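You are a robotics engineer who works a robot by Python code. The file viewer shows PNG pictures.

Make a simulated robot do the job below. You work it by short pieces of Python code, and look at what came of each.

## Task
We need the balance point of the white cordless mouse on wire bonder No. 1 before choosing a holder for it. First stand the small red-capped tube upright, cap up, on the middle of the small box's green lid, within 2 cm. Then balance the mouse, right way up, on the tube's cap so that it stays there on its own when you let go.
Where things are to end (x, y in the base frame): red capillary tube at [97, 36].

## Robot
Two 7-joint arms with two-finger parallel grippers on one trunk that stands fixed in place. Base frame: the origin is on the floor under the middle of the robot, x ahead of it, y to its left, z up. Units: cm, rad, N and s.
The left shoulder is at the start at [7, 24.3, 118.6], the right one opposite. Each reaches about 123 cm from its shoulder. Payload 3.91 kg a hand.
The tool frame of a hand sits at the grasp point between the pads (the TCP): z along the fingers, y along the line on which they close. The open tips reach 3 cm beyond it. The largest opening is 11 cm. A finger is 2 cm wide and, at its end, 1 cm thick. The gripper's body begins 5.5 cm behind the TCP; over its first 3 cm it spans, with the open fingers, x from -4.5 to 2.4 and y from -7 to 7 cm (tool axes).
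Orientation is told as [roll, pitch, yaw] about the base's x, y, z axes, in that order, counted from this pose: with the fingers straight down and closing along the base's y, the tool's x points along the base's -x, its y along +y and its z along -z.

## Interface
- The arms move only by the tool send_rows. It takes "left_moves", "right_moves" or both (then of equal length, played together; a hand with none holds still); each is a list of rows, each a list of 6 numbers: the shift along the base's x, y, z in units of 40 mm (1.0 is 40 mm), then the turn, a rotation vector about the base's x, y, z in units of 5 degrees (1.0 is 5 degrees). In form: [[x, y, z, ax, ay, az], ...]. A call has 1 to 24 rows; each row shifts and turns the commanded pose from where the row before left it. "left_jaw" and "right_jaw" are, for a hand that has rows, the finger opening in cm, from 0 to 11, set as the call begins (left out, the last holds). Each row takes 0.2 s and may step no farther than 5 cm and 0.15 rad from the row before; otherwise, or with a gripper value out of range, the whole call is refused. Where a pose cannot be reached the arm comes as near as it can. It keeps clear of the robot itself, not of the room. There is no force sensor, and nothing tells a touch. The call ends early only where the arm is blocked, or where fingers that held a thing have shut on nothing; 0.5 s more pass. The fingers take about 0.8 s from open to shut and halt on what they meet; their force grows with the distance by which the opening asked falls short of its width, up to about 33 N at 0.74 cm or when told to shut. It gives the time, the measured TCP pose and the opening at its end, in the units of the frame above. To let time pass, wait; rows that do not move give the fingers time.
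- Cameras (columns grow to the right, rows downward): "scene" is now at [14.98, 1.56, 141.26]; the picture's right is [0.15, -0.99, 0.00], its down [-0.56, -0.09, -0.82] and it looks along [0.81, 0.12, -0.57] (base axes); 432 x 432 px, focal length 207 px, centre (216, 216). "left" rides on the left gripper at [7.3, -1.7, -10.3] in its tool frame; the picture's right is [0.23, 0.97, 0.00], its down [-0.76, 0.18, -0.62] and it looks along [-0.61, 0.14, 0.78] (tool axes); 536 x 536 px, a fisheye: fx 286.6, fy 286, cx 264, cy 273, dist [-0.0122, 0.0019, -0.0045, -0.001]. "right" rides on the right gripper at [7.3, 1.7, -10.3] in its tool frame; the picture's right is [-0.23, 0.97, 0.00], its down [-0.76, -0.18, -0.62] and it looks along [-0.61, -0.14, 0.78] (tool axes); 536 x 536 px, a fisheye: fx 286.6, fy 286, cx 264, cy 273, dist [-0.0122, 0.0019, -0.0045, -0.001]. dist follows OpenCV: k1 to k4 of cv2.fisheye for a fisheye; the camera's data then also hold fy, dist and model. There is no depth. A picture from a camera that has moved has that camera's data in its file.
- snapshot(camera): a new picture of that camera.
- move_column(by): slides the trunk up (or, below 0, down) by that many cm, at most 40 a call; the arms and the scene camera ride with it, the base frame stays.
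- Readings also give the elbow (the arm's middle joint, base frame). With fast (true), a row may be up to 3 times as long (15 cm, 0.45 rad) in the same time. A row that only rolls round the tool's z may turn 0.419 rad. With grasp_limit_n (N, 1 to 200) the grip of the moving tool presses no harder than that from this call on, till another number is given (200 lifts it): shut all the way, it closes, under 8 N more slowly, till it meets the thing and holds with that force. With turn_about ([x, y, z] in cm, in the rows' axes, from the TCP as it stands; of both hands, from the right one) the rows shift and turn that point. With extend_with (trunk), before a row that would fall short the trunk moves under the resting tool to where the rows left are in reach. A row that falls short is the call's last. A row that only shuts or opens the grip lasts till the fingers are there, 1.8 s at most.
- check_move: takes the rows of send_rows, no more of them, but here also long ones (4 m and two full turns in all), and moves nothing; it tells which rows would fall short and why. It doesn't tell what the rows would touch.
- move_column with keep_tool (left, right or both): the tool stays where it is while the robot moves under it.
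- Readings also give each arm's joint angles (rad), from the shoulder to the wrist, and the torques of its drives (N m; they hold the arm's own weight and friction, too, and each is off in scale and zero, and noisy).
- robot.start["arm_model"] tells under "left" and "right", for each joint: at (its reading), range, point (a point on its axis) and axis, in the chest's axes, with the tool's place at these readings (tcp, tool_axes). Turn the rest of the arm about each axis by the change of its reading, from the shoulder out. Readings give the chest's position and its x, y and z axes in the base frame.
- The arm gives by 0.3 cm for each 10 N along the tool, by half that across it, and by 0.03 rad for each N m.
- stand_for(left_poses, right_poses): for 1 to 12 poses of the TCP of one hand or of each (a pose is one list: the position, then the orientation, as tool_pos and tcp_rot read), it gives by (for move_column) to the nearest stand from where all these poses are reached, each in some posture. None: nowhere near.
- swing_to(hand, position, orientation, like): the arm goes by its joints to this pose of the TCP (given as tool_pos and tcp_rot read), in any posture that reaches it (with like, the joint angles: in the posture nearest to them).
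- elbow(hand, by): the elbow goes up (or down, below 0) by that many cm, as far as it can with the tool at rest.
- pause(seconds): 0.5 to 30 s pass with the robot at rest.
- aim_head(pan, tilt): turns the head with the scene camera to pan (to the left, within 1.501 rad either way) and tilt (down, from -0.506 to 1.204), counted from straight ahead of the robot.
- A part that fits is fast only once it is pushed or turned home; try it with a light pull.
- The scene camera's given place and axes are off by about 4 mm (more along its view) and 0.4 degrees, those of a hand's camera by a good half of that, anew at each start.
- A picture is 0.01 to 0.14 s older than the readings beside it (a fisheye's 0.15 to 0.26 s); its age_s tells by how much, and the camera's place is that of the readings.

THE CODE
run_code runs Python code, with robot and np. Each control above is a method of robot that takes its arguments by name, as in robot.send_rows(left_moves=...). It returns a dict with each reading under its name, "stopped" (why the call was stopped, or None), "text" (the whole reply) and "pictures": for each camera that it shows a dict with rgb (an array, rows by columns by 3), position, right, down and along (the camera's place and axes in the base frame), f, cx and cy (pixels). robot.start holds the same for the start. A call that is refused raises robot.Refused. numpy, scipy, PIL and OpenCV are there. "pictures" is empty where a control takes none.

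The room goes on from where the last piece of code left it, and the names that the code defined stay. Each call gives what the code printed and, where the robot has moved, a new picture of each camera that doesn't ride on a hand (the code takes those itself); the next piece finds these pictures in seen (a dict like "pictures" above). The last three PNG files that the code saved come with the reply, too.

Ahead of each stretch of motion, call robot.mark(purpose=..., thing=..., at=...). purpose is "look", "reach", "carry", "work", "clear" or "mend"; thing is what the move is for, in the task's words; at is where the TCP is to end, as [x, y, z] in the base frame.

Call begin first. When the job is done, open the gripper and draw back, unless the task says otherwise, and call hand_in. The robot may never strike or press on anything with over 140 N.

Request:
begin()

```text
The code runs in /workdir/runs/start0.
clock: 0.0
left_tool_pos: [68.98, 55.59, 129.84]
left_tcp_rot: [0.0, -0.001, 0.001]
left_opening: 11.01
left_joint angles: [-0.33, 2.124, 0.489, 1.682, 2.096, -1.6, 0.347]
left_joint torques: [28.13, 31.81, 16.23, -2.72, 0.04, 0.37, 0.49]
left_elbow: [19.86, 69.23, 146.2]
right_tool_pos: [61.0, -19.82, 131.11]
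right_tcp_rot: [-0.002, 0.002, 0.001]
right_opening: 10.96
right_joint angles: [1.775, 0.834, -1.148, 2.016, 1.967, -2.011, 1.3]
right_joint torques: [40.11, -2.37, 15.76, -6.25, 0.32, 0.03, 0.22]
right_elbow: [44.89, -62.05, 127.91]
trunk travel left (down, up): [-63.1, 30.9]
chest position: [0.98, 0.12, 118.52]
chest axes: [[1.0, 0.0, -0.0079], [0.0, 1.0, -0.0015], [0.0079, 0.0015, 1.0]]
head pan, tilt: [0.15, 0.597]
at 0 s; pictures: scene
```

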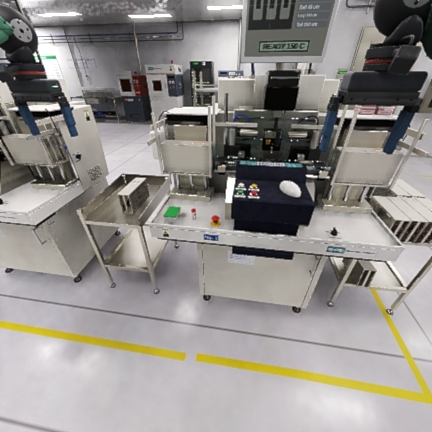

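```python
from PIL import Image
import cv2, json
print(robot.start.keys())
print(robot.start['text'])
print(robot.start['arm_model'])
def save(p,name,box=None,s=1):
    im=Image.fromarray(np.asarray(p['rgb']).astype(np.uint8))
    if box: im=im.crop(box)
    im=im.resize((int(im.width*s),int(im.height*s)),Image.BICUBIC)
    im.save(name)
sc=robot.snapshot(camera='scene'); print(sc.keys())
S0=sc['pictures']['scene']
print({k:v for k,v in S0.items() if k!='rgb'})
L0=robot.snapshot(camera='left')['pictures']['left']
R0=robot.snapshot(camera='right')['pictures']['right']
print({k:v for k,v in L0.items() if k!='rgb'})
save(S0,'s.png',(140,140,340,270),5)
save(L0,'l.png',None,1.6);save(R0,'r.png',None,1.6)
```

```text
dict_keys(['stopped', 'text', 'clock', 'left_tool_pos', 'left_tcp_rot', 'left_opening', 'left_joint angles', 'left_joint torques', 'left_elbow', 'right_tool_pos', 'right_tcp_rot', 'right_opening', 'right_joint angles', 'right_joint torques', 'right_elbow', 'trunk travel left (down, up)', 'chest position', 'chest axes', 'head pan, tilt', 'pictures', 'arm_model'])
clock: 0.0
left_tool_pos: [68.98, 55.59, 129.84]
left_tcp_rot: [0.0, -0.001, 0.001]
left_opening: 11.01
left_joint angles: [-0.33, 2.124, 0.489, 1.682, 2.096, -1.6, 0.347]
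left_joint torques: [28.13, 31.81, 16.23, -2.72, 0.04, 0.37, 0.49]
left_elbow: [19.86, 69.23, 146.2]
right_tool_pos: [61.0, -19.82, 131.11]
right_tcp_rot: [-0.002, 0.002, 0.001]
right_opening: 10.96
right_joint angles: [1.775, 0.834, -1.148, 2.016, 1.967, -2.011, 1.3]
right_joint torques: [40.11, -2.37, 15.76, -6.25, 0.32, 0.03, 0.22]
right_elbow: [44.89, -62.05, 127.91]
trunk travel left (down, up): [-63.1, 30.9]
chest position: [0.98, 0.12, 118.52]
chest axes: [[1.0, 0.0, -0.0079], [0.0, 1.0, -0.0015], [0.0079, 0.0015, 1.0]]
head pan, tilt: [0.15, 0.597]
{'left': {'at': [-0.33057, 2.12441, 0.48939, 1.68267, 2.09666, -1.59994, 0.34802], 'range': [[-1.15192, 2.96706], [-0.40143, 2.56563], [-2.56563, 2.56563], [0.03491, 2.51327], [-2.86234, 2.86234], [-2.00713, 2.00713], [-3.00197, 3.00197]], 'point': [[6.06, 15.4, 0.15], [6.06, 24.07, 0.16], [8.76, 37.85, 8.27], [18.65, 69.11, 27.57], [34.67, 66.7, 30.13], [66.55, 55.13, 31.58], [66.63, 55.14, 26.08]], 'axis': [[0.0, -1.0, -0.0015], [0.9484, 0.0005, -0.3171], [-0.1667, -0.8498, -0.5], [0.2079, 0.4654, -0.8603], [-0.9392, 0.3408, -0.0426], [-0.3408, -0.9401, -0.0074], [-0.0152, -0.0024, 0.9999]], 'slides': [False, False, False, False, False, False, False], 'tcp': [66.84, 55.17, 12.58], 'tool_axes': [[-0.9999, -0.0003, -0.0152], [-0.0003, 1.0, 0.0024], [0.0152, 0.0024, -0.9999]]}, 'right': {'at': [1.77535, 0.83409, -1.1486, 2.01603, 1.96699, -2.0101, 1.30027], 'range': [[-1.15192, 2.96706], [-0.40143, 2.56563], [-2.56563, 2.56563], [0.03491, 2.51327], [-2.86234, 2.86234], [-2.00713, 2.00713], [-3.00197, 3.00197]], 'point': [[6.06, -15.77, 0.1], [6.06, -24.43, 0.08], [16.71, -36.45, 2.36], [43.71, -62.23, 9.7], [50.58, -49.81, 17.92], [58.56, -20.23, 32.53], [58.64, -20.22, 27.03]], 'axis': [[0.0, -1.0, -0.0015], [0.2109, 0.0015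, -0.9775], [0.6568, -0.7409, 0.1405], [-0.489, -0.2766, 0.8272], [0.2352, 0.8715, 0.4304], [0.9636, -0.2669, 0.0139], [0.0149, 0.0017, -0.9999]], 'slides': [False, False, False, False, False, False, False], 'tcp': [58.85, -20.19, 13.53], 'tool_axes': [[-0.9999, -0.0003, -0.0149], [-0.0004, 1.0, 0.0017], [0.0149, 0.0017, -0.9999]]}}
dict_keys(['stopped', 'text', 'taken', 'pictures'])
{'position': array([ 14.98,   1.56, 141.26]), 'right': array([ 1.501e-01, -9.887e-01,  3.000e-04]), 'down': array([-0.5616, -0.0855, -0.823 ]), 'along': array([ 0.8137,  0.1233, -0.5681]), 'f': 206.8, 'cx': 216.0, 'cy': 216.0, 'age_s': 0.041}
{'position': array([ 61.63,  53.97, 140.03]), 'right': array([-2.277e-01,  9.738e-01, -3.000e-04]), 'down': array([0.763 , 0.1785, 0.6214]), 'along': array([ 0.605 ,  0.1412, -0.7836]), 'f': 286.6, 'cx': 264.0, 'cy': 273.0, 'fy': 286.0, 'dist': array([-0.0122,  0.0019, -0.0045, -0.001 ]), 'model': 'fisheye', 'age_s': 0.252}
at 0 s; pictures: s.png, l.png, r.png
```

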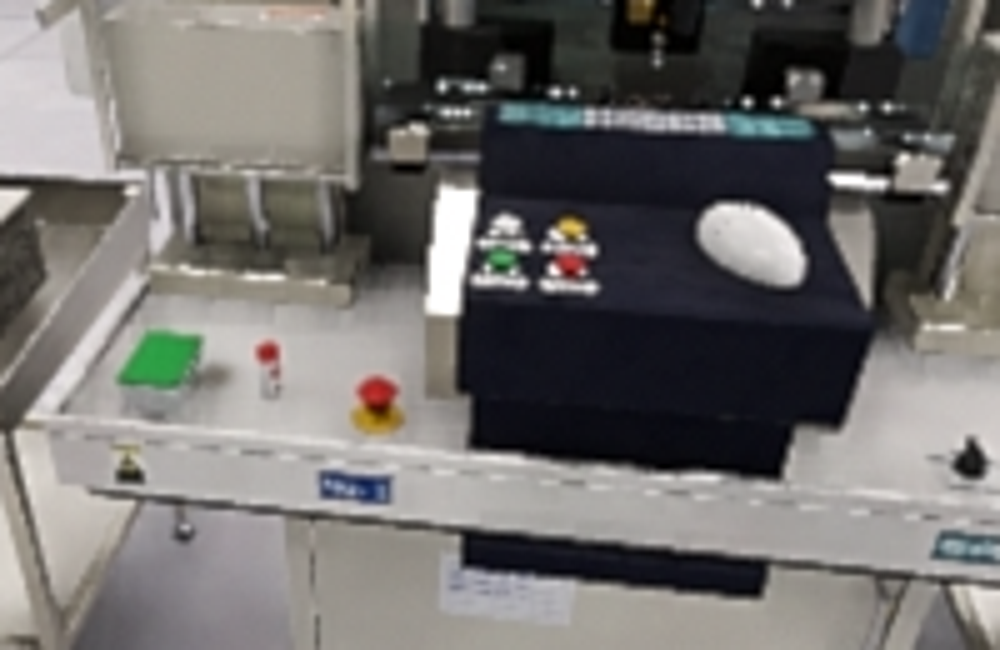

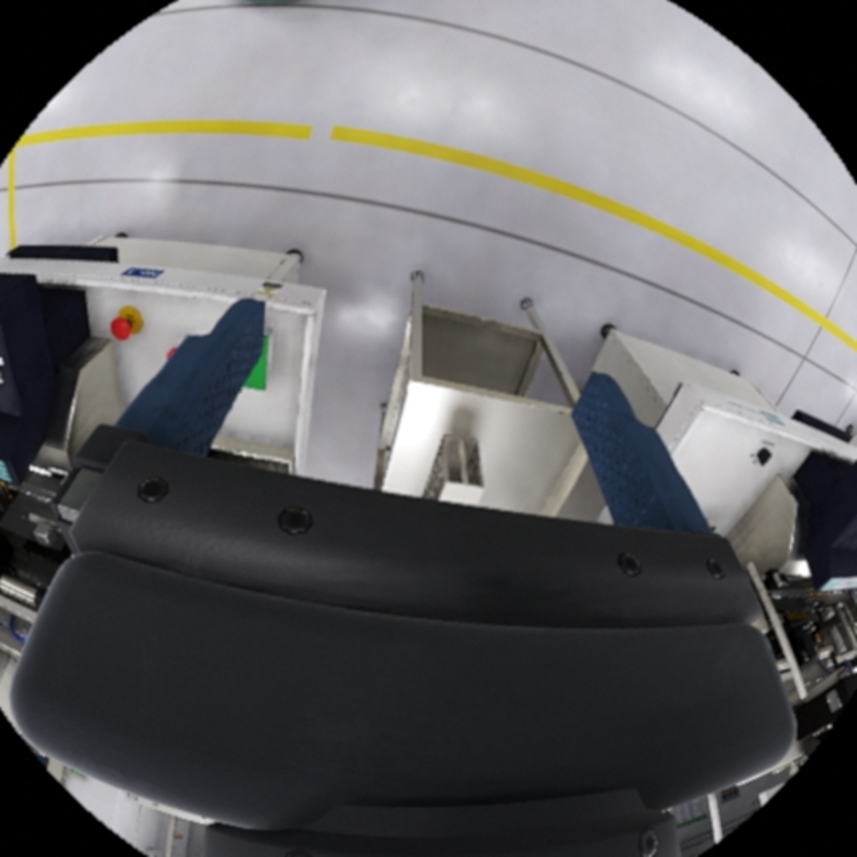

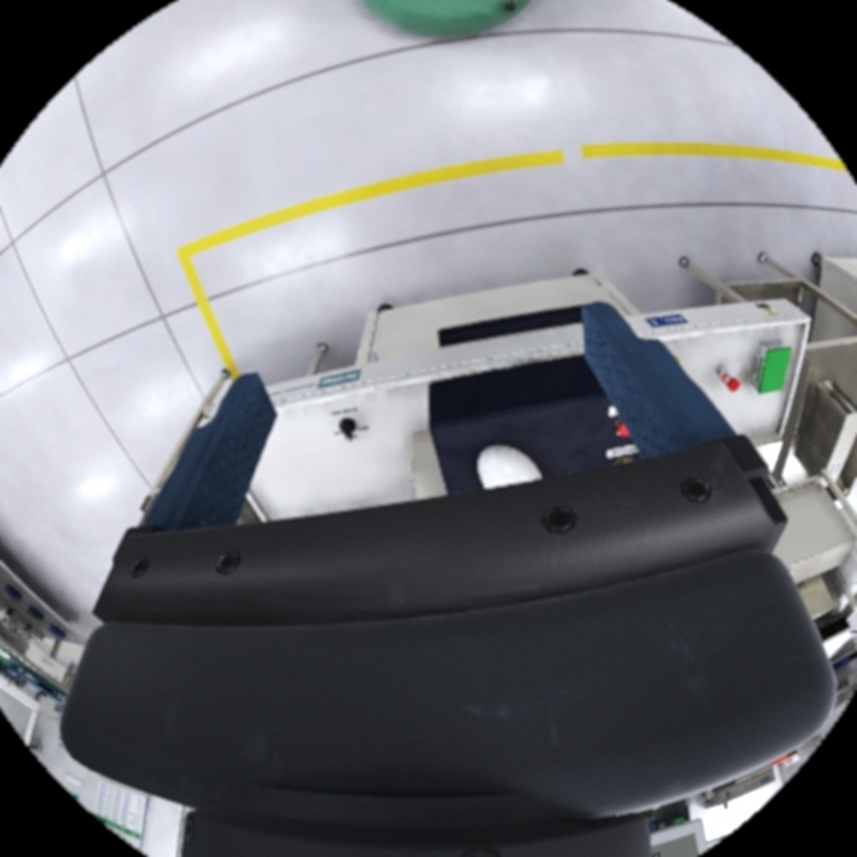

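```python
from scipy.spatial.transform import Rotation as Rot
from scipy.optimize import least_squares
def axes(p): return np.array([p['right'],p['down'],p['along']],float)
def ray(p,u,v):
    if 'dist' in p:
        x=(u-p['cx'])/p['f']; y=(v-p['cy'])/p['fy']; td=np.hypot(x,y); t=td; k=p['dist']
        for i in range(20): t=td/(1+k[0]*t**2+k[1]*t**4+k[2]*t**6+k[3]*t**8)
        d=np.array([np.sin(t)*x/max(td,1e-9),np.sin(t)*y/max(td,1e-9),np.cos(t)])
    else:
        d=np.array([(u-p['cx'])/p['f'],(v-p['cy'])/p['f'],1.]); d/=np.linalg.norm(d)
    d=axes(p).T@d
    return d/np.linalg.norm(d)
def proj(p,P):
    P=np.atleast_2d(P); c=(P-p['position'])@axes(p).T
    if 'dist' in p:
        r=np.hypot(c[:,0],c[:,1]); t=np.arctan2(r,c[:,2]); k=p['dist']
        td=t*(1+k[0]*t**2+k[1]*t**4+k[2]*t**6+k[3]*t**8)
        return np.c_[p['cx']+p['f']*td*c[:,0]/r,p['cy']+p['fy']*td*c[:,1]/r]
    return np.c_[p['cx']+p['f']*c[:,0]/c[:,2],p['cy']+p['f']*c[:,1]/c[:,2]]
def tri(*obs):
    A=np.zeros((3,3));b=np.zeros(3)
    for p,u,v in obs:
        d=ray(p,u,v);M=np.eye(3)-np.outer(d,d);A+=M;b+=M@p['position']
    X=np.linalg.solve(A,b)
    return X.round(2),[(proj(p,X)[0]-[u,v]).round(1) for p,u,v in obs]
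def onz(p,u,v,z):
    d=ray(p,u,v);return p['position']+d*(z-p['position'][2])/d[2]
print('cap',tri((S0,140+268/5-.5,140+350/5-.5),(R0,733/1.6-.5,384/1.6-.5)))
print('lid',tri((S0,140+161/5-.5,140+358/5-.5),(R0,775/1.6-.5,370/1.6-.5)))
print('mouse',tri((S0,140+752/5-.5,140+243/5-.5),(R0,511/1.6-.5,482/1.6-.5)))
print('estop',tri((S0,140+378/5-.5,140+390/5-.5),(L0,121/1.6-.5,328/1.6-.5)))
print('label',tri((S0,140+356/5-.5,140+487/5-.5),(L0,143/1.6-.5,272/1.6-.5),(R0,667/1.6-.5,320/1.6-.5)))
save(S0,'s.png',(130,0,432,300),3.3)
save(R0,'r.png',(400,170,536,300),7)
```

```text
cap (array([97.15, 25.15, 86.3 ]), [array([0.4, 0.5]), array([0.9, 0.6])])
lid (array([97.17, 36.33, 84.33]), [array([0.2, 0.3]), array([0.5, 0.4])])
mouse (array([ 91.41, -16.28, 104.13]), [array([0.3, 0.3]), array([0.7, 0.4])])
estop (array([94.28, 14.14, 84.73]), [array([-0.3,  0.4]), array([-0.7,  0.7])])
label (array([87.53, 14.98, 78.25]), [array([0.2, 0.5]), array([-0.5,  1.2]), array([ 0.5, -0.6])])
at 0 s; pictures: s.png, r.png
```

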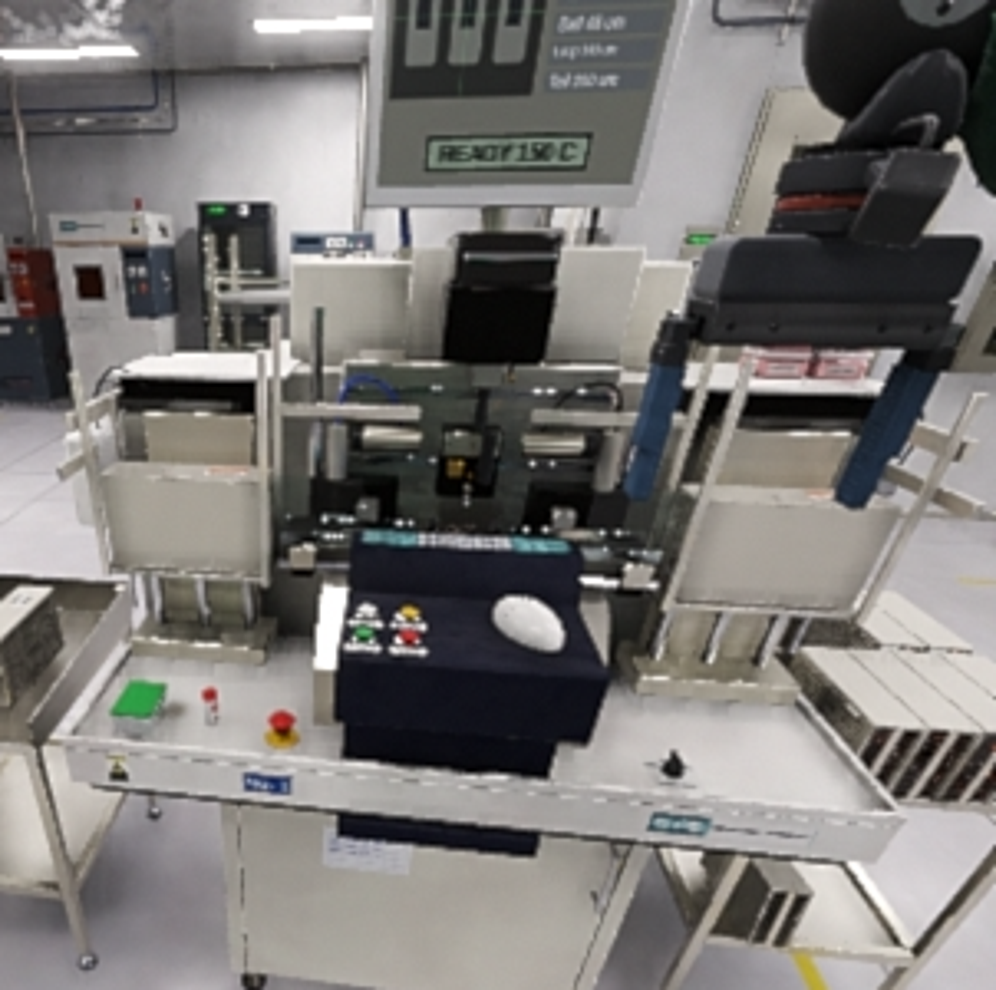

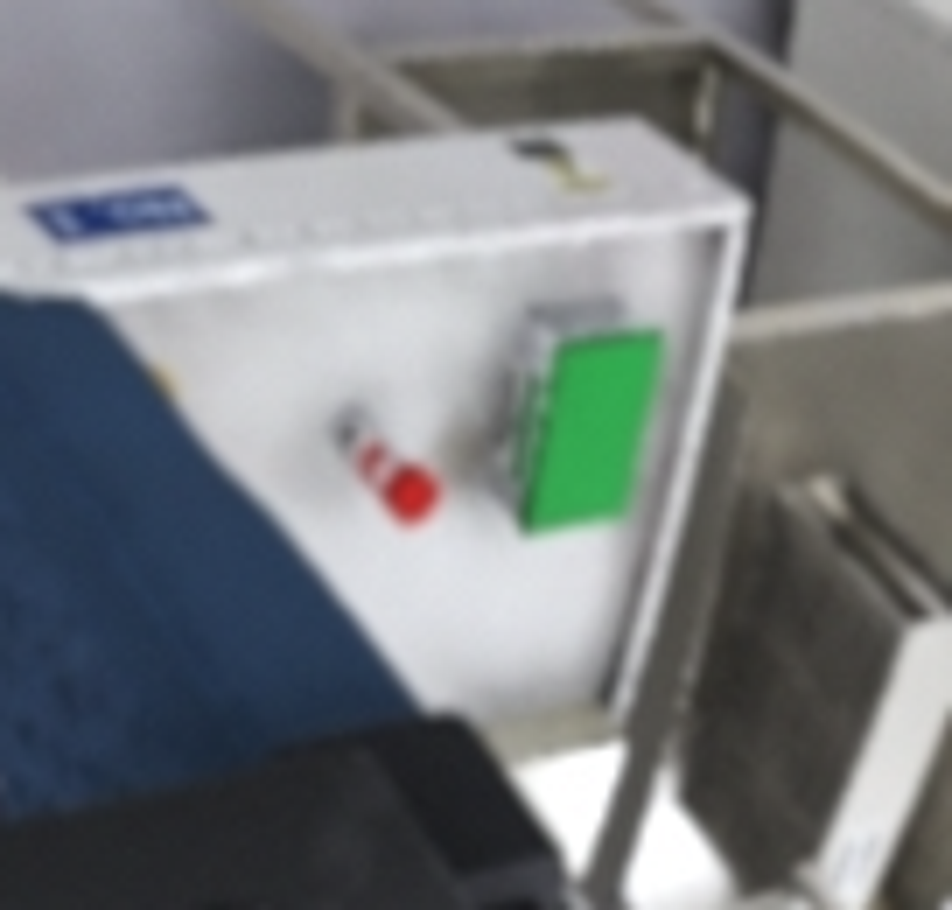

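```python
print(sc['text'], sc['taken'])
print([m for m in dir(robot) if not m.startswith('_')])
T=[]
for i in range(6):
    r=robot.pause(seconds=0.5); T.append(list(r['left_joint torques'])+list(r['right_joint torques']))
print(r['text'])
np.set_printoptions(suppress=True,linewidth=160,precision=3)
T=np.array(T);print(T);print(T.std(0))
save(S0,'s.png',(270,170,310,205),20)
save(R0,'r.png',(280,260,360,320),10)
```

```text
taken 
['Refused', 'start']
clock: 3.1
left_tool_pos: [68.96, 55.58, 129.84]
left_tcp_rot: [-0.001, 0.001, 0.001]
left_opening: 11.01
left_joint angles: [-0.33, 2.124, 0.489, 1.682, 2.098, -1.6, 0.347]
left_joint torques: [29.08, 32.13, 16.27, -2.94, 0.16, 0.51, 0.6]
left_elbow: [20.03, 69.27, 145.65]
right_tool_pos: [60.96, -19.82, 131.09]
right_tcp_rot: [-0.002, 0.002, 0.001]
right_opening: 10.96
right_joint angles: [1.775, 0.834, -1.148, 2.016, 1.969, -2.011, 1.3]
right_joint torques: [39.81, -3.52, 15.54, -6.26, 0.24, 0.02, 0.17]
right_elbow: [44.89, -62.05, 127.91]
trunk travel left (down, up): [-63.1, 30.9]
chest position: [0.98, 0.12, 118.52]
chest axes: [[1.0, 0.0, -0.0079], [0.0, 1.0, -0.0015], [0.0079, 0.0015, 1.0]]
head pan, tilt: [0.15, 0.597]
[[27.15 31.79 16.7  -2.99 -0.03  0.35  0.62 39.98 -2.93 15.9  -6.17  0.25  0.04  0.27]
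 [27.01 31.54 16.65 -3.14  0.17  0.38  0.6  40.13 -2.87 15.68 -6.33  0.37  0.01  0.17]
 [27.63 31.44 16.18 -3.21  0.16  0.58  0.57 40.02 -2.84 15.74 -5.96  0.34 -0.09  0.22]
 [27.87 31.57 16.13 -3.01  0.18  0.56  0.58 39.83 -3.3  15.67 -5.75  0.31 -0.08  0.13]
 [27.61 31.81 15.62 -2.97  0.06  0.42  0.55 39.58 -2.74 15.95 -6.57  0.34  0.    0.2 ]
 [29.08 32.13 16.27 -2.94  0.16  0.51  0.6  39.81 -3.52 15.54 -6.26  0.24  0.02  0.17]]
[0.673 0.229 0.36  0.098 0.077 0.088 0.023 0.177 0.28  0.14  0.263 0.048 0.05  0.044]
at 3 s; pictures: scene, s.png, r.png
```

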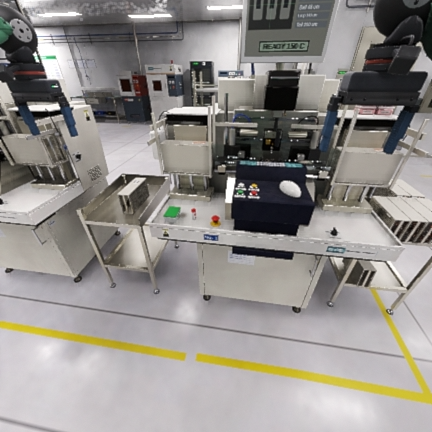

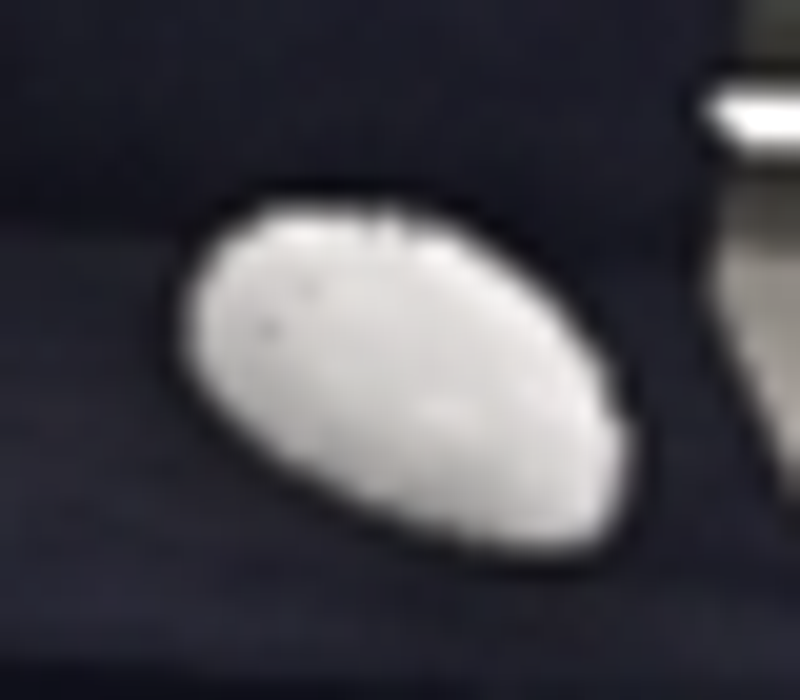

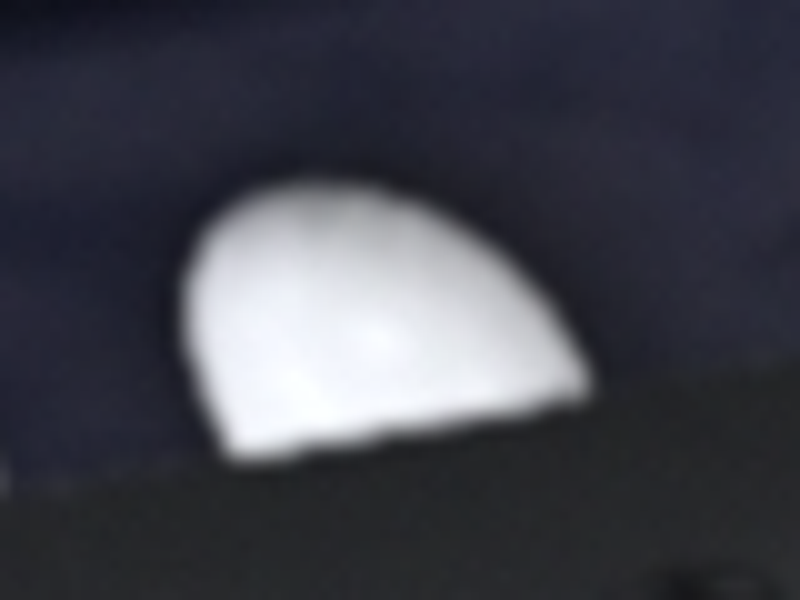

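```python
def s5(u,v): return (S0,140+u/5-.5,140+v/5-.5)
def r7(u,v): return (R0,400+u/7-.5,170+v/7-.5)
def l16(u,v): return (L0,u/1.6-.5,v/1.6-.5)
def r16(u,v): return (R0,u/1.6-.5,v/1.6-.5)
print('tube base',tri(s5(272,393),r7(347,425)))
print('lid corners',tri(s5(119,380),r7(665,330)),tri(s5(178,387),r7(557,345)),tri(s5(203,337),r7(525,532)),tri(s5(150,332),r7(622,518)))
print('rim corner',tri(s5(27,417),r7(748,205),l16(325,290)))
for z in (80,81):
  print('elev base',onz(*s5(150,293),z),onz(*s5(352,306),z))
print('console top front corners',tri(s5(872,322),r16(432,425)),tri(s5(465,300),l16(25,310)))
for uv in [(465,300),(872,322),(480,195),(830,215)]:
    print(onz(*s5(*uv),102))
print('bracket',tri(s5(428,318),l16(75,372)))
print('plate',tri(s5(122,165),r16(775,490)), tri(s5(112,3),r16(850,520)))
# mouse outline
for uv in [(190,300),(290,205),(450,225),(630,450),(590,550),(400,520),(230,410)]:
    print(onz(S0,270+uv[0]/20-.5,170+uv[1]/20-.5,103.5))
save(R0,'r.png',(440,240,536,440),5)
save(L0,'l.png',(0,140,220,400),4)
```

```text
tube base (array([97.25, 25.15, 81.2 ]), [array([0.2, 0.3]), array([0.5, 0.4])])
lid corners (array([92.43, 38.99, 84.79]), [array([0., 0.]), array([0. , 0.1])]) (array([92.72, 33.21, 84.33]), [array([0.1, 0.1]), array([0.1, 0.1])]) (array([101.65,  33.41,  84.46]), [array([0.1, 0.1]), array([0.1, 0.1])]) (array([101.91,  39.23,  84.42]), [array([-0., -0.]), array([-0.,  0.])])
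rim corner (array([86.56, 45.54, 82.93]), [array([1.1, 1.7]), array([ 2.6, -5.1]), array([-3.2,  8.8])])
elev base [117.122  45.078  80.   ] [117.739  20.738  80.   ]
elev base [115.455  44.368  81.   ] [116.062  20.425  81.   ]
console top front corners (array([ 82.08, -23.5 , 103.16]), [array([0.6, 0.3]), array([1.2, 0.4])]) (array([85.94,  6.35, 98.97]), [array([-1.7,  2.8]), array([-4. ,  4.5])])
[ 83.002   5.564 102.   ]
[ 84.286 -24.101 102.   ]
[102.126   5.832 102.   ]
[102.563 -24.702 102.   ]
bracket (array([97.98,  9.57, 91.71]), [array([ 0.6, -1. ]), array([ 1.4, -1.8])])
plate (array([134.22,  51.62,  85.42]), [array([3.7, 4.7]), array([7.3, 4.9])]) (array([108.71,  40.25, 113.73]), [array([2.3, 4.7]), array([5.3, 5.3])])
[ 95.59  -12.505 103.5  ]
[100.661 -15.088 103.5  ]
[100.139 -18.346 103.5  ]
[ 90.152 -20.271 103.5  ]
[ 85.961 -18.814 103.5  ]
[ 86.611 -15.489 103.5  ]
[ 90.697 -12.804 103.5  ]
at 3 s; pictures: r.png, l.png
```

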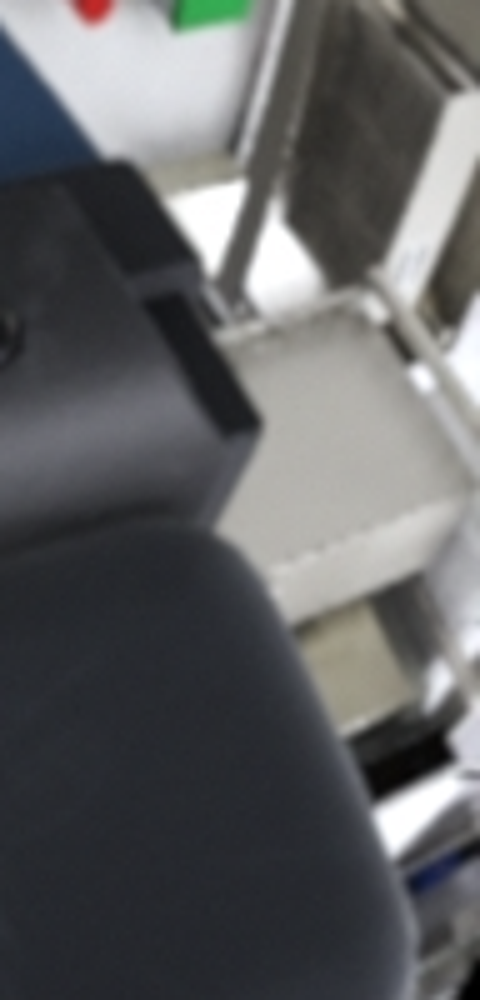

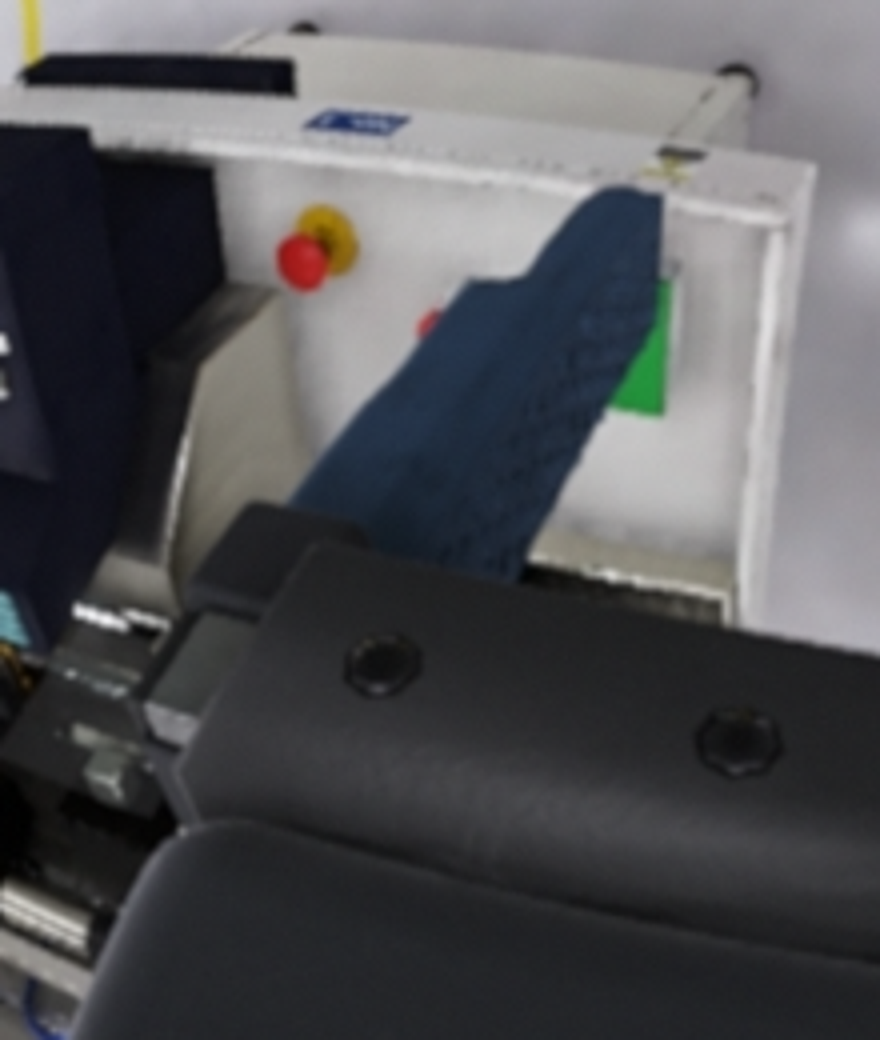

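```python
print('plate',tri(s5(122,165),(R0,512.5,298.5)), tri(s5(112,3),(R0,531.5,339.5)))
print('rim corner',tri(s5(27,417),r7(748,205),(L0,790/4-.5,140+215/4-.5)))
print('cart corner',tri((S0,138,222),l16(415,378)), tri((S0,78,209),l16(578,408)))
R00=np.diag([-1.,1,-1])
def Rm(e): return Rot.from_euler('xyz',e).as_matrix()@R00
def eul(R): return Rot.from_matrix(R@R00.T).as_euler('xyz')
state=dict(r)
def pose(h): return np.array(state[h+'_tool_pos'],float),Rm(state[h+'_tcp_rot'])
def Rup(az,dip):   # camera above the hand; fingers point to azimuth az, dip below the horizon
    a,d=np.radians([az,dip]); z=np.array([np.cos(d)*np.cos(a),np.cos(d)*np.sin(a),-np.sin(d)])
    x=np.array([np.sin(d)*np.cos(a),np.sin(d)*np.sin(a),np.cos(d)]); return np.c_[x,np.cross(z,x),z]
def Rdn(az,dip):
    R=Rup(az,dip).copy(); R[:,:2]*=-1; return R
def ease(n,a=0.25):
    t=(np.arange(n)+.5)/n; v=np.minimum(1,np.minimum(t,1-t)/a); s=np.r_[0,np.cumsum(v)]; return s/s[-1]
def rows_from(Ps,Rs):
    return [list(map(float,np.r_[(Ps[i+1]-Ps[i])/4,np.degrees(Rot.from_matrix(Rs[i+1]@Rs[i].T).as_rotvec())/5])) for i in range(len(Ps)-1)]
def path(p0,R0_,p1,R1,n,ctrl=(),a=0.25):
    from math import comb
    s=ease(n,a); C=[np.array(p0,float)]+[np.array(c,float) for c in ctrl]+[np.array(p1,float)]; m=len(C)-1
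    Ps=[sum(comb(m,k)*t**k*(1-t)**(m-k)*C[k] for k in range(m+1)) for t in s]
    rv=Rot.from_matrix(R1@R0_.T).as_rotvec(); Rs=[Rot.from_rotvec(rv*t).as_matrix()@R0_ for t in s]
    return rows_from(Ps,Rs)
AZL=-35
RT=Rup(AZL,50)
cap=np.array([97.2,25.15,85.8])
pre=cap-16*RT[:,2]; print(pre,eul(RT))
rowsL=path(*pose('left'),pre,RT,23,a=0.15)
print(np.abs(np.array(rowsL)).max(0), max(np.linalg.norm(x[3:]) for x in rowsL)*5*np.pi/180)
print(robot.check_move(left_moves=rowsL)['text'])
RG=Rup(AZL,0)
Ps=[pose('left')[0],pre,cap-1.5*RT[:,2],np.array([97,36,91])-1.5*RT[:,2],np.array([97,36,89])-1.5*RG[:,2]]
print(robot.check_move(left_moves=rows_from(Ps,[pose('left')[1],RT,RT,RT,RG]))['text'])
Ps=[pose('right')[0],np.array([91,-16.5,105]),np.array([89,-14,115]),np.array([90,27,112]),np.array([96.4,35.2,93.4])]
print(robot.check_move(right_moves=rows_from(Ps,[pose('right')[1],Rdn(15,60),Rdn(15,60),Rdn(55,60),Rdn(55,60)]))['text'])
```

```text
plate (array([114.05,  44.84,  97.56]), [array([-0.1, -0.1]), array([-0.2, -0.2])]) (array([115.74,  43.84, 113.22]), [array([0.6, 1.5]), array([1.4, 1.7])])
rim corner (array([87.74, 45.5 , 82.96]), [array([2.3, 0.2]), array([ 1.9, -1.4]), array([1.6, 1.2])])
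cart corner (array([103.84,  61.66,  69.53]), [array([-1.2,  0.9]), array([-2.2,  1.7])]) (array([94.51, 86.83, 82.61]), [array([ 0.1, -0. ]), array([ 0.2, -0.1])])
[88.775 31.049 98.057] [0.    0.698 2.531]
[0.253 0.313 0.405 0.509 0.161 1.402] 0.13092477148661402
every row is in reach
left hand would fall short: row 2, 4 (row 2: joint 1, 2, 7 at its end (1 is at the shoulder); short by 1.9 cm and 0.0 rad; another posture of the arm reaches the last pose; with extend_with the robot looks for a place from which the rows are in reach)
every row is in reach
at 3 s; pictures: scene
```

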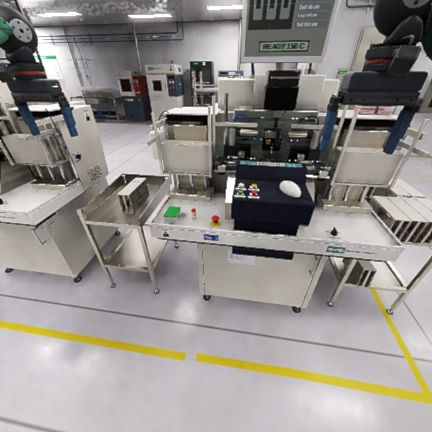

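```python
AM=robot.start['arm_model']
def fk(h,q,st=None,dz=0):
    st=st or state; m=AM[h]; R=np.eye(3); t=np.zeros(3); pts=[]
    for i in range(7):
        p=np.array(m['point'][i]); a=np.array(m['axis'][i]); a=a/np.linalg.norm(a); pts.append(R@p+t)
        Ri=Rot.from_rotvec(a*(q[i]-m['at'][i])).as_matrix(); t=R@(p-Ri@p)+t; R=R@Ri
    C=np.array(st['chest axes']).T; c=np.array(st['chest position'])+[0,0,dz]
    return C@(R@np.array(m['tcp'])+t)+c, C@R@np.array(m['tool_axes']).T, np.array(pts)@C.T+c
print(fk('left',state['left_joint angles'])[:2])
def ik(h,P,R,q0,w=0.02,dz=0):
    lo,hi=np.array(AM[h]['range']).T
    def f(q):
        p,Rr,_=fk(h,q,dz=dz); return np.r_[(p-P),30*Rot.from_matrix(Rr@R.T).as_rotvec(),w*(q-q0)]
    s=least_squares(f,np.clip(q0,lo+1e-3,hi-1e-3),bounds=(lo,hi),max_nfev=60); return s.x,np.linalg.norm(s.fun[:6])
rng=np.random.default_rng(0); lo,hi=np.array(AM['left']['range']).T
for name,P,R in [('pick',cap-1.5*RT[:,2],RT),('guard',np.array([97,36,89])-1.5*RG[:,2],RG)]:
    print(name); out=[]
    for i in range(30):
        q,e=ik('left',P,R,lo+(hi-lo)*rng.random(7))
        if e<0.05: out.append(np.r_[q,fk('left',q)[2][3],np.minimum(q-lo,hi-q).min()])
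    out=np.array(out); print(out[np.argsort(out[:,9])].round(2))
```

```text
(array([ 67.909,  55.335, 130.51 ]), array([[-1.   , -0.   ,  0.007],
       [-0.   ,  1.   , -0.001],
       [-0.007, -0.001, -1.   ]]))
pick
[[  0.66   0.31  -0.2    1.49  -2.45   1.43  -0.37  41.76  39.8   80.     0.41]
 [  0.67   0.33  -0.24   1.49  -2.43   1.41  -0.34  41.73  41.09  80.52   0.44]
 [  0.74   0.51  -0.5    1.49  -2.25   1.26  -0.2   41.94  49.28  85.56   0.62]
 [  0.82   0.61  -0.67   1.49  -2.15   1.16  -0.12  42.36  53.27  89.52   0.71]
 [  0.95   0.71  -0.92   1.49  -2.03   1.03  -0.03  43.23  57.34  95.57   0.83]
 [  1.13   0.78  -1.21   1.49  -1.91   0.88   0.05  44.4   59.93 102.29   0.95]
 [  1.5    0.8   -1.79   1.49   1.45  -0.61  -3.    47.06  60.58 114.95   0.  ]
 [  1.55   0.79  -1.86   1.49  -1.66   0.57   0.15  47.43  60.29 116.54   0.71]
 [  1.76   0.72  -2.2    1.49  -1.47   0.39   0.15  49.38  57.56 124.26   0.36]
 [  1.88   0.63  -2.44   1.49  -1.23   0.25   0.04  50.94  53.99 129.71   0.13]
 [  1.87  -0.4    2.41   1.49   2.01   1.    -1.95  56.39   5.35 130.79   0.  ]
 [  1.89  -0.37   2.46   1.49  -1.16  -0.97   1.18  56.53   6.6  132.04   0.03]
 [  1.94  -0.31   2.57   1.49   1.92   0.89  -2.    56.75   9.5  134.49   0.  ]
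 [  1.94  -0.31   2.57   1.49   1.92   0.89  -2.    56.75   9.5  134.49   0.  ]]
guard
[[  0.48   0.15   0.27   1.46   1.29  -0.98   2.06  35.02  33.26  73.06   0.55]
 [  0.48   0.16   0.27   1.46   1.29  -0.97   2.06  34.92  33.58  73.06   0.56]
 [  0.45   0.46  -0.09   1.46   1.6   -0.65   2.12  31.73  47.83  76.52   0.86]
 [  0.68  -0.2    0.77   1.46   0.91  -1.37   1.84  42.93  15.93  78.82   0.2 ]
 [  0.49   0.61  -0.3    1.46   1.81  -0.48   2.07  31.29  54.41  80.69   0.93]
 [  0.51   0.65  -0.36   1.46  -1.26   0.44  -1.09  31.32  55.94  81.97   1.05]
 [  0.78  -0.28   0.94   1.46  -2.36   1.47  -1.39  45.74  12.    82.65   0.12]
 [  0.61   0.8   -0.62   1.46   2.3   -0.28   1.8   32.04  61.36  88.07   0.56]
 [  0.69   0.86  -0.78   1.46   2.67  -0.23   1.51  32.75  63.51  91.55   0.19]
 [  0.79   0.91  -0.95   1.46   0.     0.21  -2.02  33.65  65.14  95.07   0.98]
 [  0.82   0.93  -1.     1.46   0.15   0.21  -2.15  33.95  65.54  96.13   0.86]
 [  0.89   0.95  -1.13   1.46  -2.69  -0.22   0.75  34.66  66.26  98.45   0.17]
 [  1.19   0.99  -1.58   1.46  -2.05  -0.36   0.28  37.54  67.32 106.41   0.81]
 [  1.26   0.99  -1.67   1.46  -1.97  -0.39   0.24  38.21  67.27 108.04   0.89]
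 [  1.44   0.96  -1.95   1.46  -1.78  -0.5    0.16  40.32  66.58 112.69   0.62]
 [  1.64  -0.25   2.28   1.46  -0.28  -1.7    0.88  60.23  13.78 119.87   0.16]
 [  1.78  -0.08   2.57   1.46   2.6    1.61  -2.47  60.54  21.77 127.01   0.  ]]
at 3 s; pictures: none, as the robot has not moved
```

```python
q0=np.array(state['left_joint angles'])
pre=cap-20*RT[:,2]
for seed in ([1.13,0.78,-1.21,1.49,-1.91,0.88,0.05],[0.9,0.78,-0.8,1.49,-1.91,1.0,0.05]):
    q1,e=ik('left',pre,RT,np.array(seed)); print(q1,e,pre)
    for t in np.linspace(0,1,11):
        p,R,pts=fk('left',q0+(q1-q0)*t); print(p.round(0),pts[5].round(0),pts[3].round(0),R[:,2].round(2))
```

```text
[ 1.204  1.024 -1.14   1.779 -1.801  1.024  0.105] 4.82672376473993e-06 [ 86.669  32.524 101.121]
[ 68.  55. 131.] [ 68.  55. 150.] [ 20.  69. 146.] [ 0.01 -0.   -1.  ]
[ 71.  68. 130.] [ 64.  64. 147.] [ 15.  73. 142.] [ 0.36  0.22 -0.91]
[ 72.  77. 129.] [ 61.  70. 142.] [ 11.  75. 137.] [ 0.62  0.4  -0.68]
[ 74.  82. 129.] [ 59.  74. 137.] [  9.  77. 131.] [ 0.8   0.46 -0.39]
[ 76.  82. 128.] [ 59.  75. 131.] [  9.  78. 125.] [ 0.92  0.36 -0.12]
[ 79.  76. 126.] [ 60.  74. 125.] [ 11.  78. 119.] [0.99 0.13 0.07]
[ 82.  67. 122.] [ 63.  71. 120.] [ 14.  78. 114.] [ 0.97 -0.19  0.12]
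[ 83.  56. 117.] [ 67.  65. 116.] [ 19.  77. 110.] [ 0.87 -0.49  0.02]
[ 84.  45. 110.] [ 71.  58. 115.] [ 24.  75. 108.] [ 0.71 -0.67 -0.23]
[ 85.  37. 104.] [ 74.  49. 114.] [ 30.  72. 108.] [ 0.57 -0.63 -0.53]
[ 87.  33. 101.] [ 77.  40. 116.] [ 37.  69. 109.] [ 0.53 -0.37 -0.77]
[ 0.967  0.933 -0.8    1.779 -1.905  1.189  0.051] 4.462045526856758e-06 [ 86.669  32.524 101.121]
[ 68.  55. 131.] [ 68.  55. 150.] [ 20.  69. 146.] [ 0.01 -0.   -1.  ]
[ 71.  67. 130.] [ 64.  63. 147.] [ 15.  73. 141.] [ 0.38  0.21 -0.9 ]
[ 74.  76. 130.] [ 61.  69. 142.] [ 12.  75. 136.] [ 0.66  0.37 -0.65]
[ 76.  81. 131.] [ 59.  73. 137.] [ 10.  77. 130.] [ 0.85  0.41 -0.34]
[ 77.  80. 130.] [ 59.  74. 131.] [ 10.  78. 123.] [ 0.96  0.29 -0.05]
[ 79.  74. 128.] [ 61.  74. 125.] [ 11.  78. 117.] [0.99 0.04 0.14]
[ 81.  65. 124.] [ 63.  70. 120.] [ 14.  77. 111.] [ 0.94 -0.28  0.17]
[ 82.  54. 117.] [ 67.  65. 117.] [ 19.  76. 107.] [ 0.83 -0.56  0.04]
[ 83.  45. 110.] [ 71.  58. 115.] [ 24.  73. 103.] [ 0.67 -0.7  -0.23]
[ 85.  37. 104.] [ 74.  49. 114.] [ 30.  70. 101.] [ 0.55 -0.64 -0.54]
[ 87.  33. 101.] [ 77.  40. 116.] [ 37.  66. 101.] [ 0.53 -0.37 -0.77]
at 3 s; pictures: none, as the robot has not moved
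```

```python
q1,e=ik('left',pre,RT,np.array([1.13,0.78,-1.21,1.49,-1.91,0.88,0.05]))
LOG=[]
def upd(r,show=True):
    global state
    state=dict(r); LOG.append({k:v for k,v in r.items() if k!='pictures'})
    if show: print(r['text'])
    if r['stopped']: print('STOPPED',r['stopped'])
    return r
def snap(c):
    p=dict(robot.snapshot(camera=c)['pictures'][c]); p['state']={k:v for k,v in state.items() if k!='pictures'}; return p
robot.mark(purpose='reach',thing='red-capped tube',at=list(map(float,cap-1.5*RT[:,2])))
r=upd(robot.swing_to(hand='left',position=list(map(float,pre)),orientation=list(map(float,eul(RT))),like=list(map(float,q1))))
L1=snap('left'); save(L1,'l.png',None,1.8)
R1=snap('right'); save(R1,'r.png',(380,150,536,350),5)
```

```text
clock: 12.0
left_tool_pos: [86.78, 32.48, 101.08]
left_tcp_rot: [0.009, 0.698, 2.535]
left_opening: 11.01
left_joint angles: [1.215, 1.038, -1.147, 1.805, -1.799, 1.019, 0.124]
left_joint torques: [39.29, 8.96, 19.21, 7.19, 0.01, -0.33, 0.54]
left_elbow: [36.15, 69.03, 109.5]
right_tool_pos: [60.98, -19.84, 131.08]
right_tcp_rot: [-0.002, 0.002, 0.001]
right_opening: 10.96
right_joint angles: [1.777, 0.834, -1.148, 2.019, 1.969, -2.011, 1.304]
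right_joint torques: [39.59, -3.55, 15.3, -6.82, 0.3, -0.03, 0.16]
right_elbow: [44.69, -62.18, 127.99]
trunk travel left (down, up): [-63.1, 30.9]
chest position: [0.93, 0.19, 118.69]
chest axes: [[1.0, -0.0001, -0.0091], [0.0001, 1.0, -0.001], [0.0091, 0.001, 1.0]]
head pan, tilt: [0.15, 0.597]
at 12 s; pictures: scene, l.png, r.png
```

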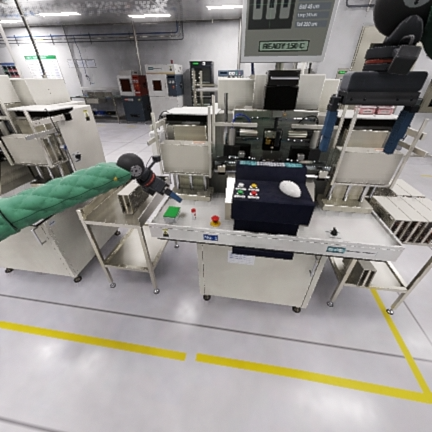

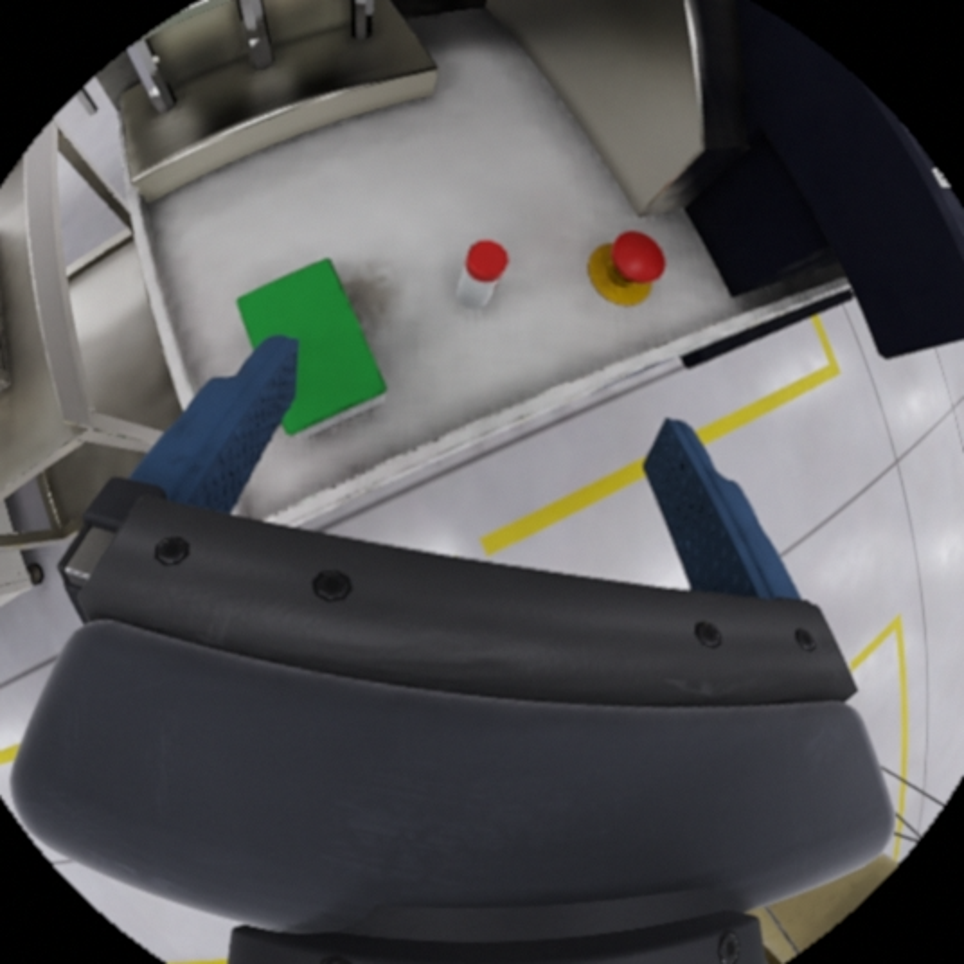

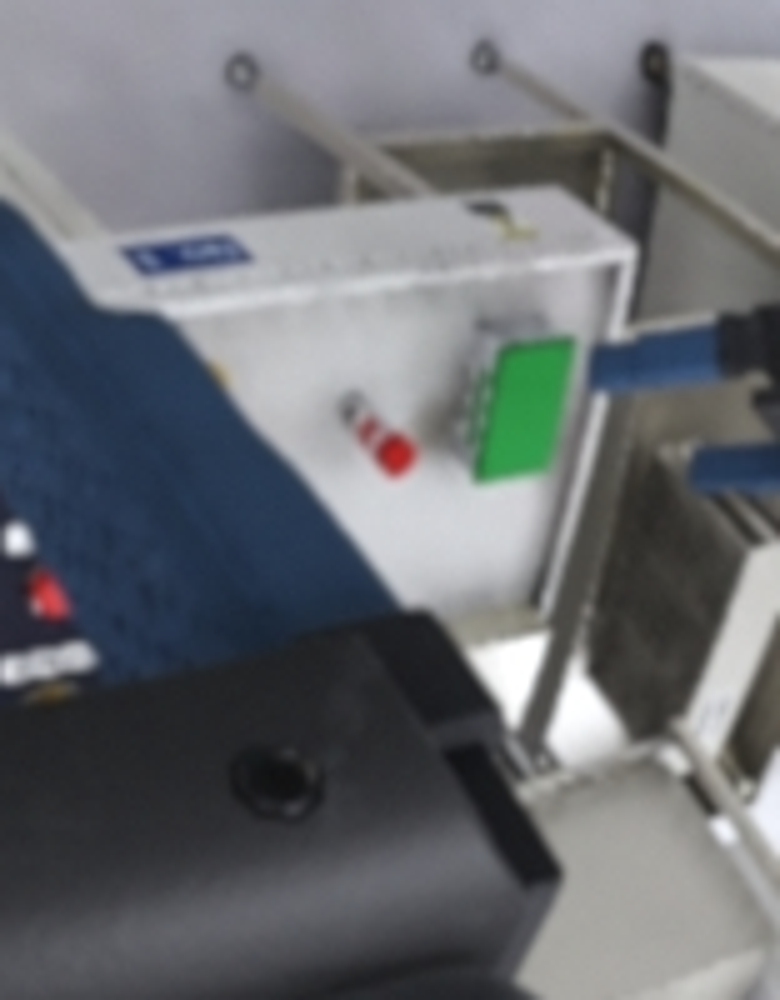

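```python
from PIL import ImageDraw
def view(p,name,box,s,pts=None,grid=10):
    im=Image.fromarray(np.asarray(p['rgb']).astype(np.uint8)).crop(box); im=im.resize((int(im.width*s),int(im.height*s)),Image.BICUBIC); d=ImageDraw.Draw(im)
    for u in range((box[0]//grid+1)*grid,box[2],grid):
        x=(u-box[0]+.5)*s; d.line([x,0,x,8],fill='yellow'); d.text((x+2,8),str(u),fill='yellow')
    for v in range((box[1]//grid+1)*grid,box[3],grid):
        y=(v-box[1]+.5)*s; d.line([0,y,8,y],fill='yellow'); d.text((10,y-5),str(v),fill='yellow')
    if pts is not None:
        for u,v in pts:
            x=(u-box[0]+.5)*s;y=(v-box[1]+.5)*s; d.ellipse([x-1,y-1,x+1,y+1],fill='cyan')
    im.save(name)
def avg(c,n=6):
    ps=[snap(c) for i in range(n)]; p=ps[-1]; p['rgb']=np.mean([np.asarray(x['rgb'],float) for x in ps],0); return p
a=snap('left'); print(np.abs(a['rgb'].astype(float)-L1['rgb']).mean(), a['position'],L1['position'])
view(L1,'a.png',(240,120,300,185),14)
view(L1,'b.png',(120,130,230,250),8)
l18=lambda u,v:(L1,u/1.8-.5,v/1.8-.5)
print('cap',tri(l18(488,257),r7(413,497)),tri(l18(488,257),r7(413,497),s5(268,348)))
print(tri(l18(386,387),r7(557,347),s5(178,385)),tri(l18(329,259),r7(525,532),s5(203,337)),tri(l18(236,299),r7(622,518),s5(150,332)))
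```

```text
7.963607800549491 [ 86.93  34.61 113.73] [ 86.93  34.61 113.73]
cap (array([97.07, 24.6 , 87.06]), [array([0.1, 3.1]), array([-0.2,  1.2])]) (array([97.02, 24.83, 87.03]), [array([-1.8,  4.3]), array([0.5, 0.9]), array([ 0.8, -0.2])])
(array([92.72, 32.88, 84.71]), [array([-1.7,  3.5]), array([0. , 0.6]), array([ 0.7, -0.1])]) (array([101.5 ,  33.01,  84.86]), [array([-1.7,  4.5]), array([-0.1,  0.6]), array([ 0.7, -0.4])]) (array([101.96,  39.06,  84.53]), [array([-1. ,  2.9]), array([-0.3,  0.4]), array([ 0.3, -0.2])])
at 12 s; pictures: a.png, b.png
```

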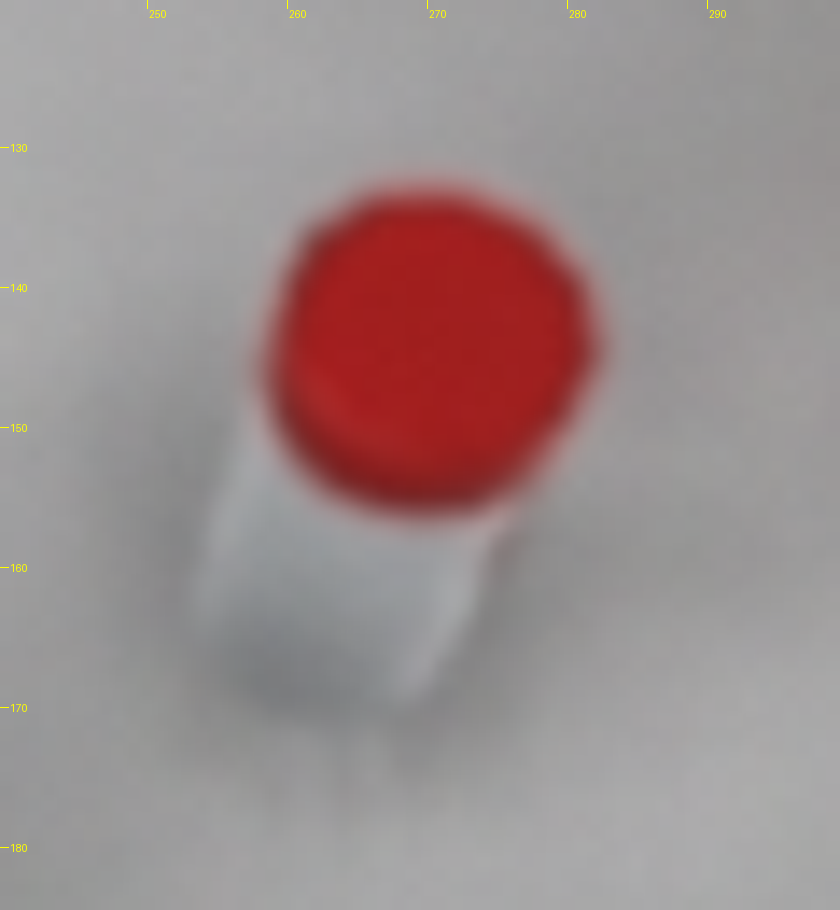

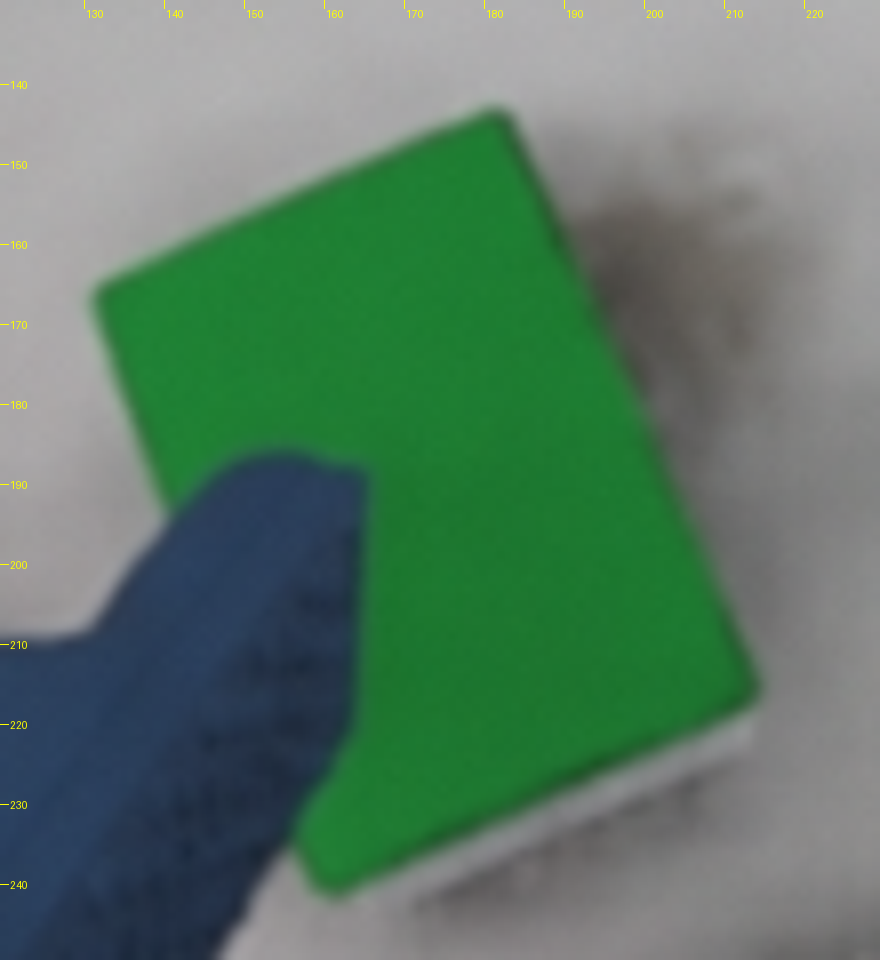

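```python
L1b=avg('left')
def redc(p,box):
    im=np.asarray(p['rgb'],float)[box[1]:box[3],box[0]:box[2]]; w=(im[...,0]-im[...,1])/(im[...,0]+im[...,1]+1)>0.3
    v,u=np.nonzero(w); return u.mean()+box[0],v.mean()+box[1],w.sum()
print(redc(L1,(240,120,300,185)),redc(L1b,(240,120,300,185)))
def toolpts(p,h,X):
    st=p['state']; return np.array(st[h+'_tool_pos'])+np.array(X,float)@Rm(st[h+'_tcp_rot']).T
def fingerpts(p,h):
    o=p['state'][h+'_opening']/2
    X=[[x,s*o,z] for s in(-1,1) for x in(-1,1) for z in np.arange(-2,3.01,.5)]+[[x,s*o,3] for s in(-1,1) for x in (-.5,0,.5)]
    return toolpts(p,h,X)
def bright(p,g=0.55):
    q=dict(p); q['rgb']=255*(np.asarray(p['rgb'],float)/255)**g; return q
F=proj(L1b,fingerpts(L1b,'left'))
view(bright(L1b),'a.png',(60,170,190,300),7,F)
view(bright(L1b),'b.png',(335,215,465,345),7,F)
```

```text
(np.float64(270.21119592875317), np.float64(144.5699745547074), np.int64(393)) (np.float64(270.21119592875317), np.float64(144.5699745547074), np.int64(393))
at 12 s; pictures: a.png, b.png
```

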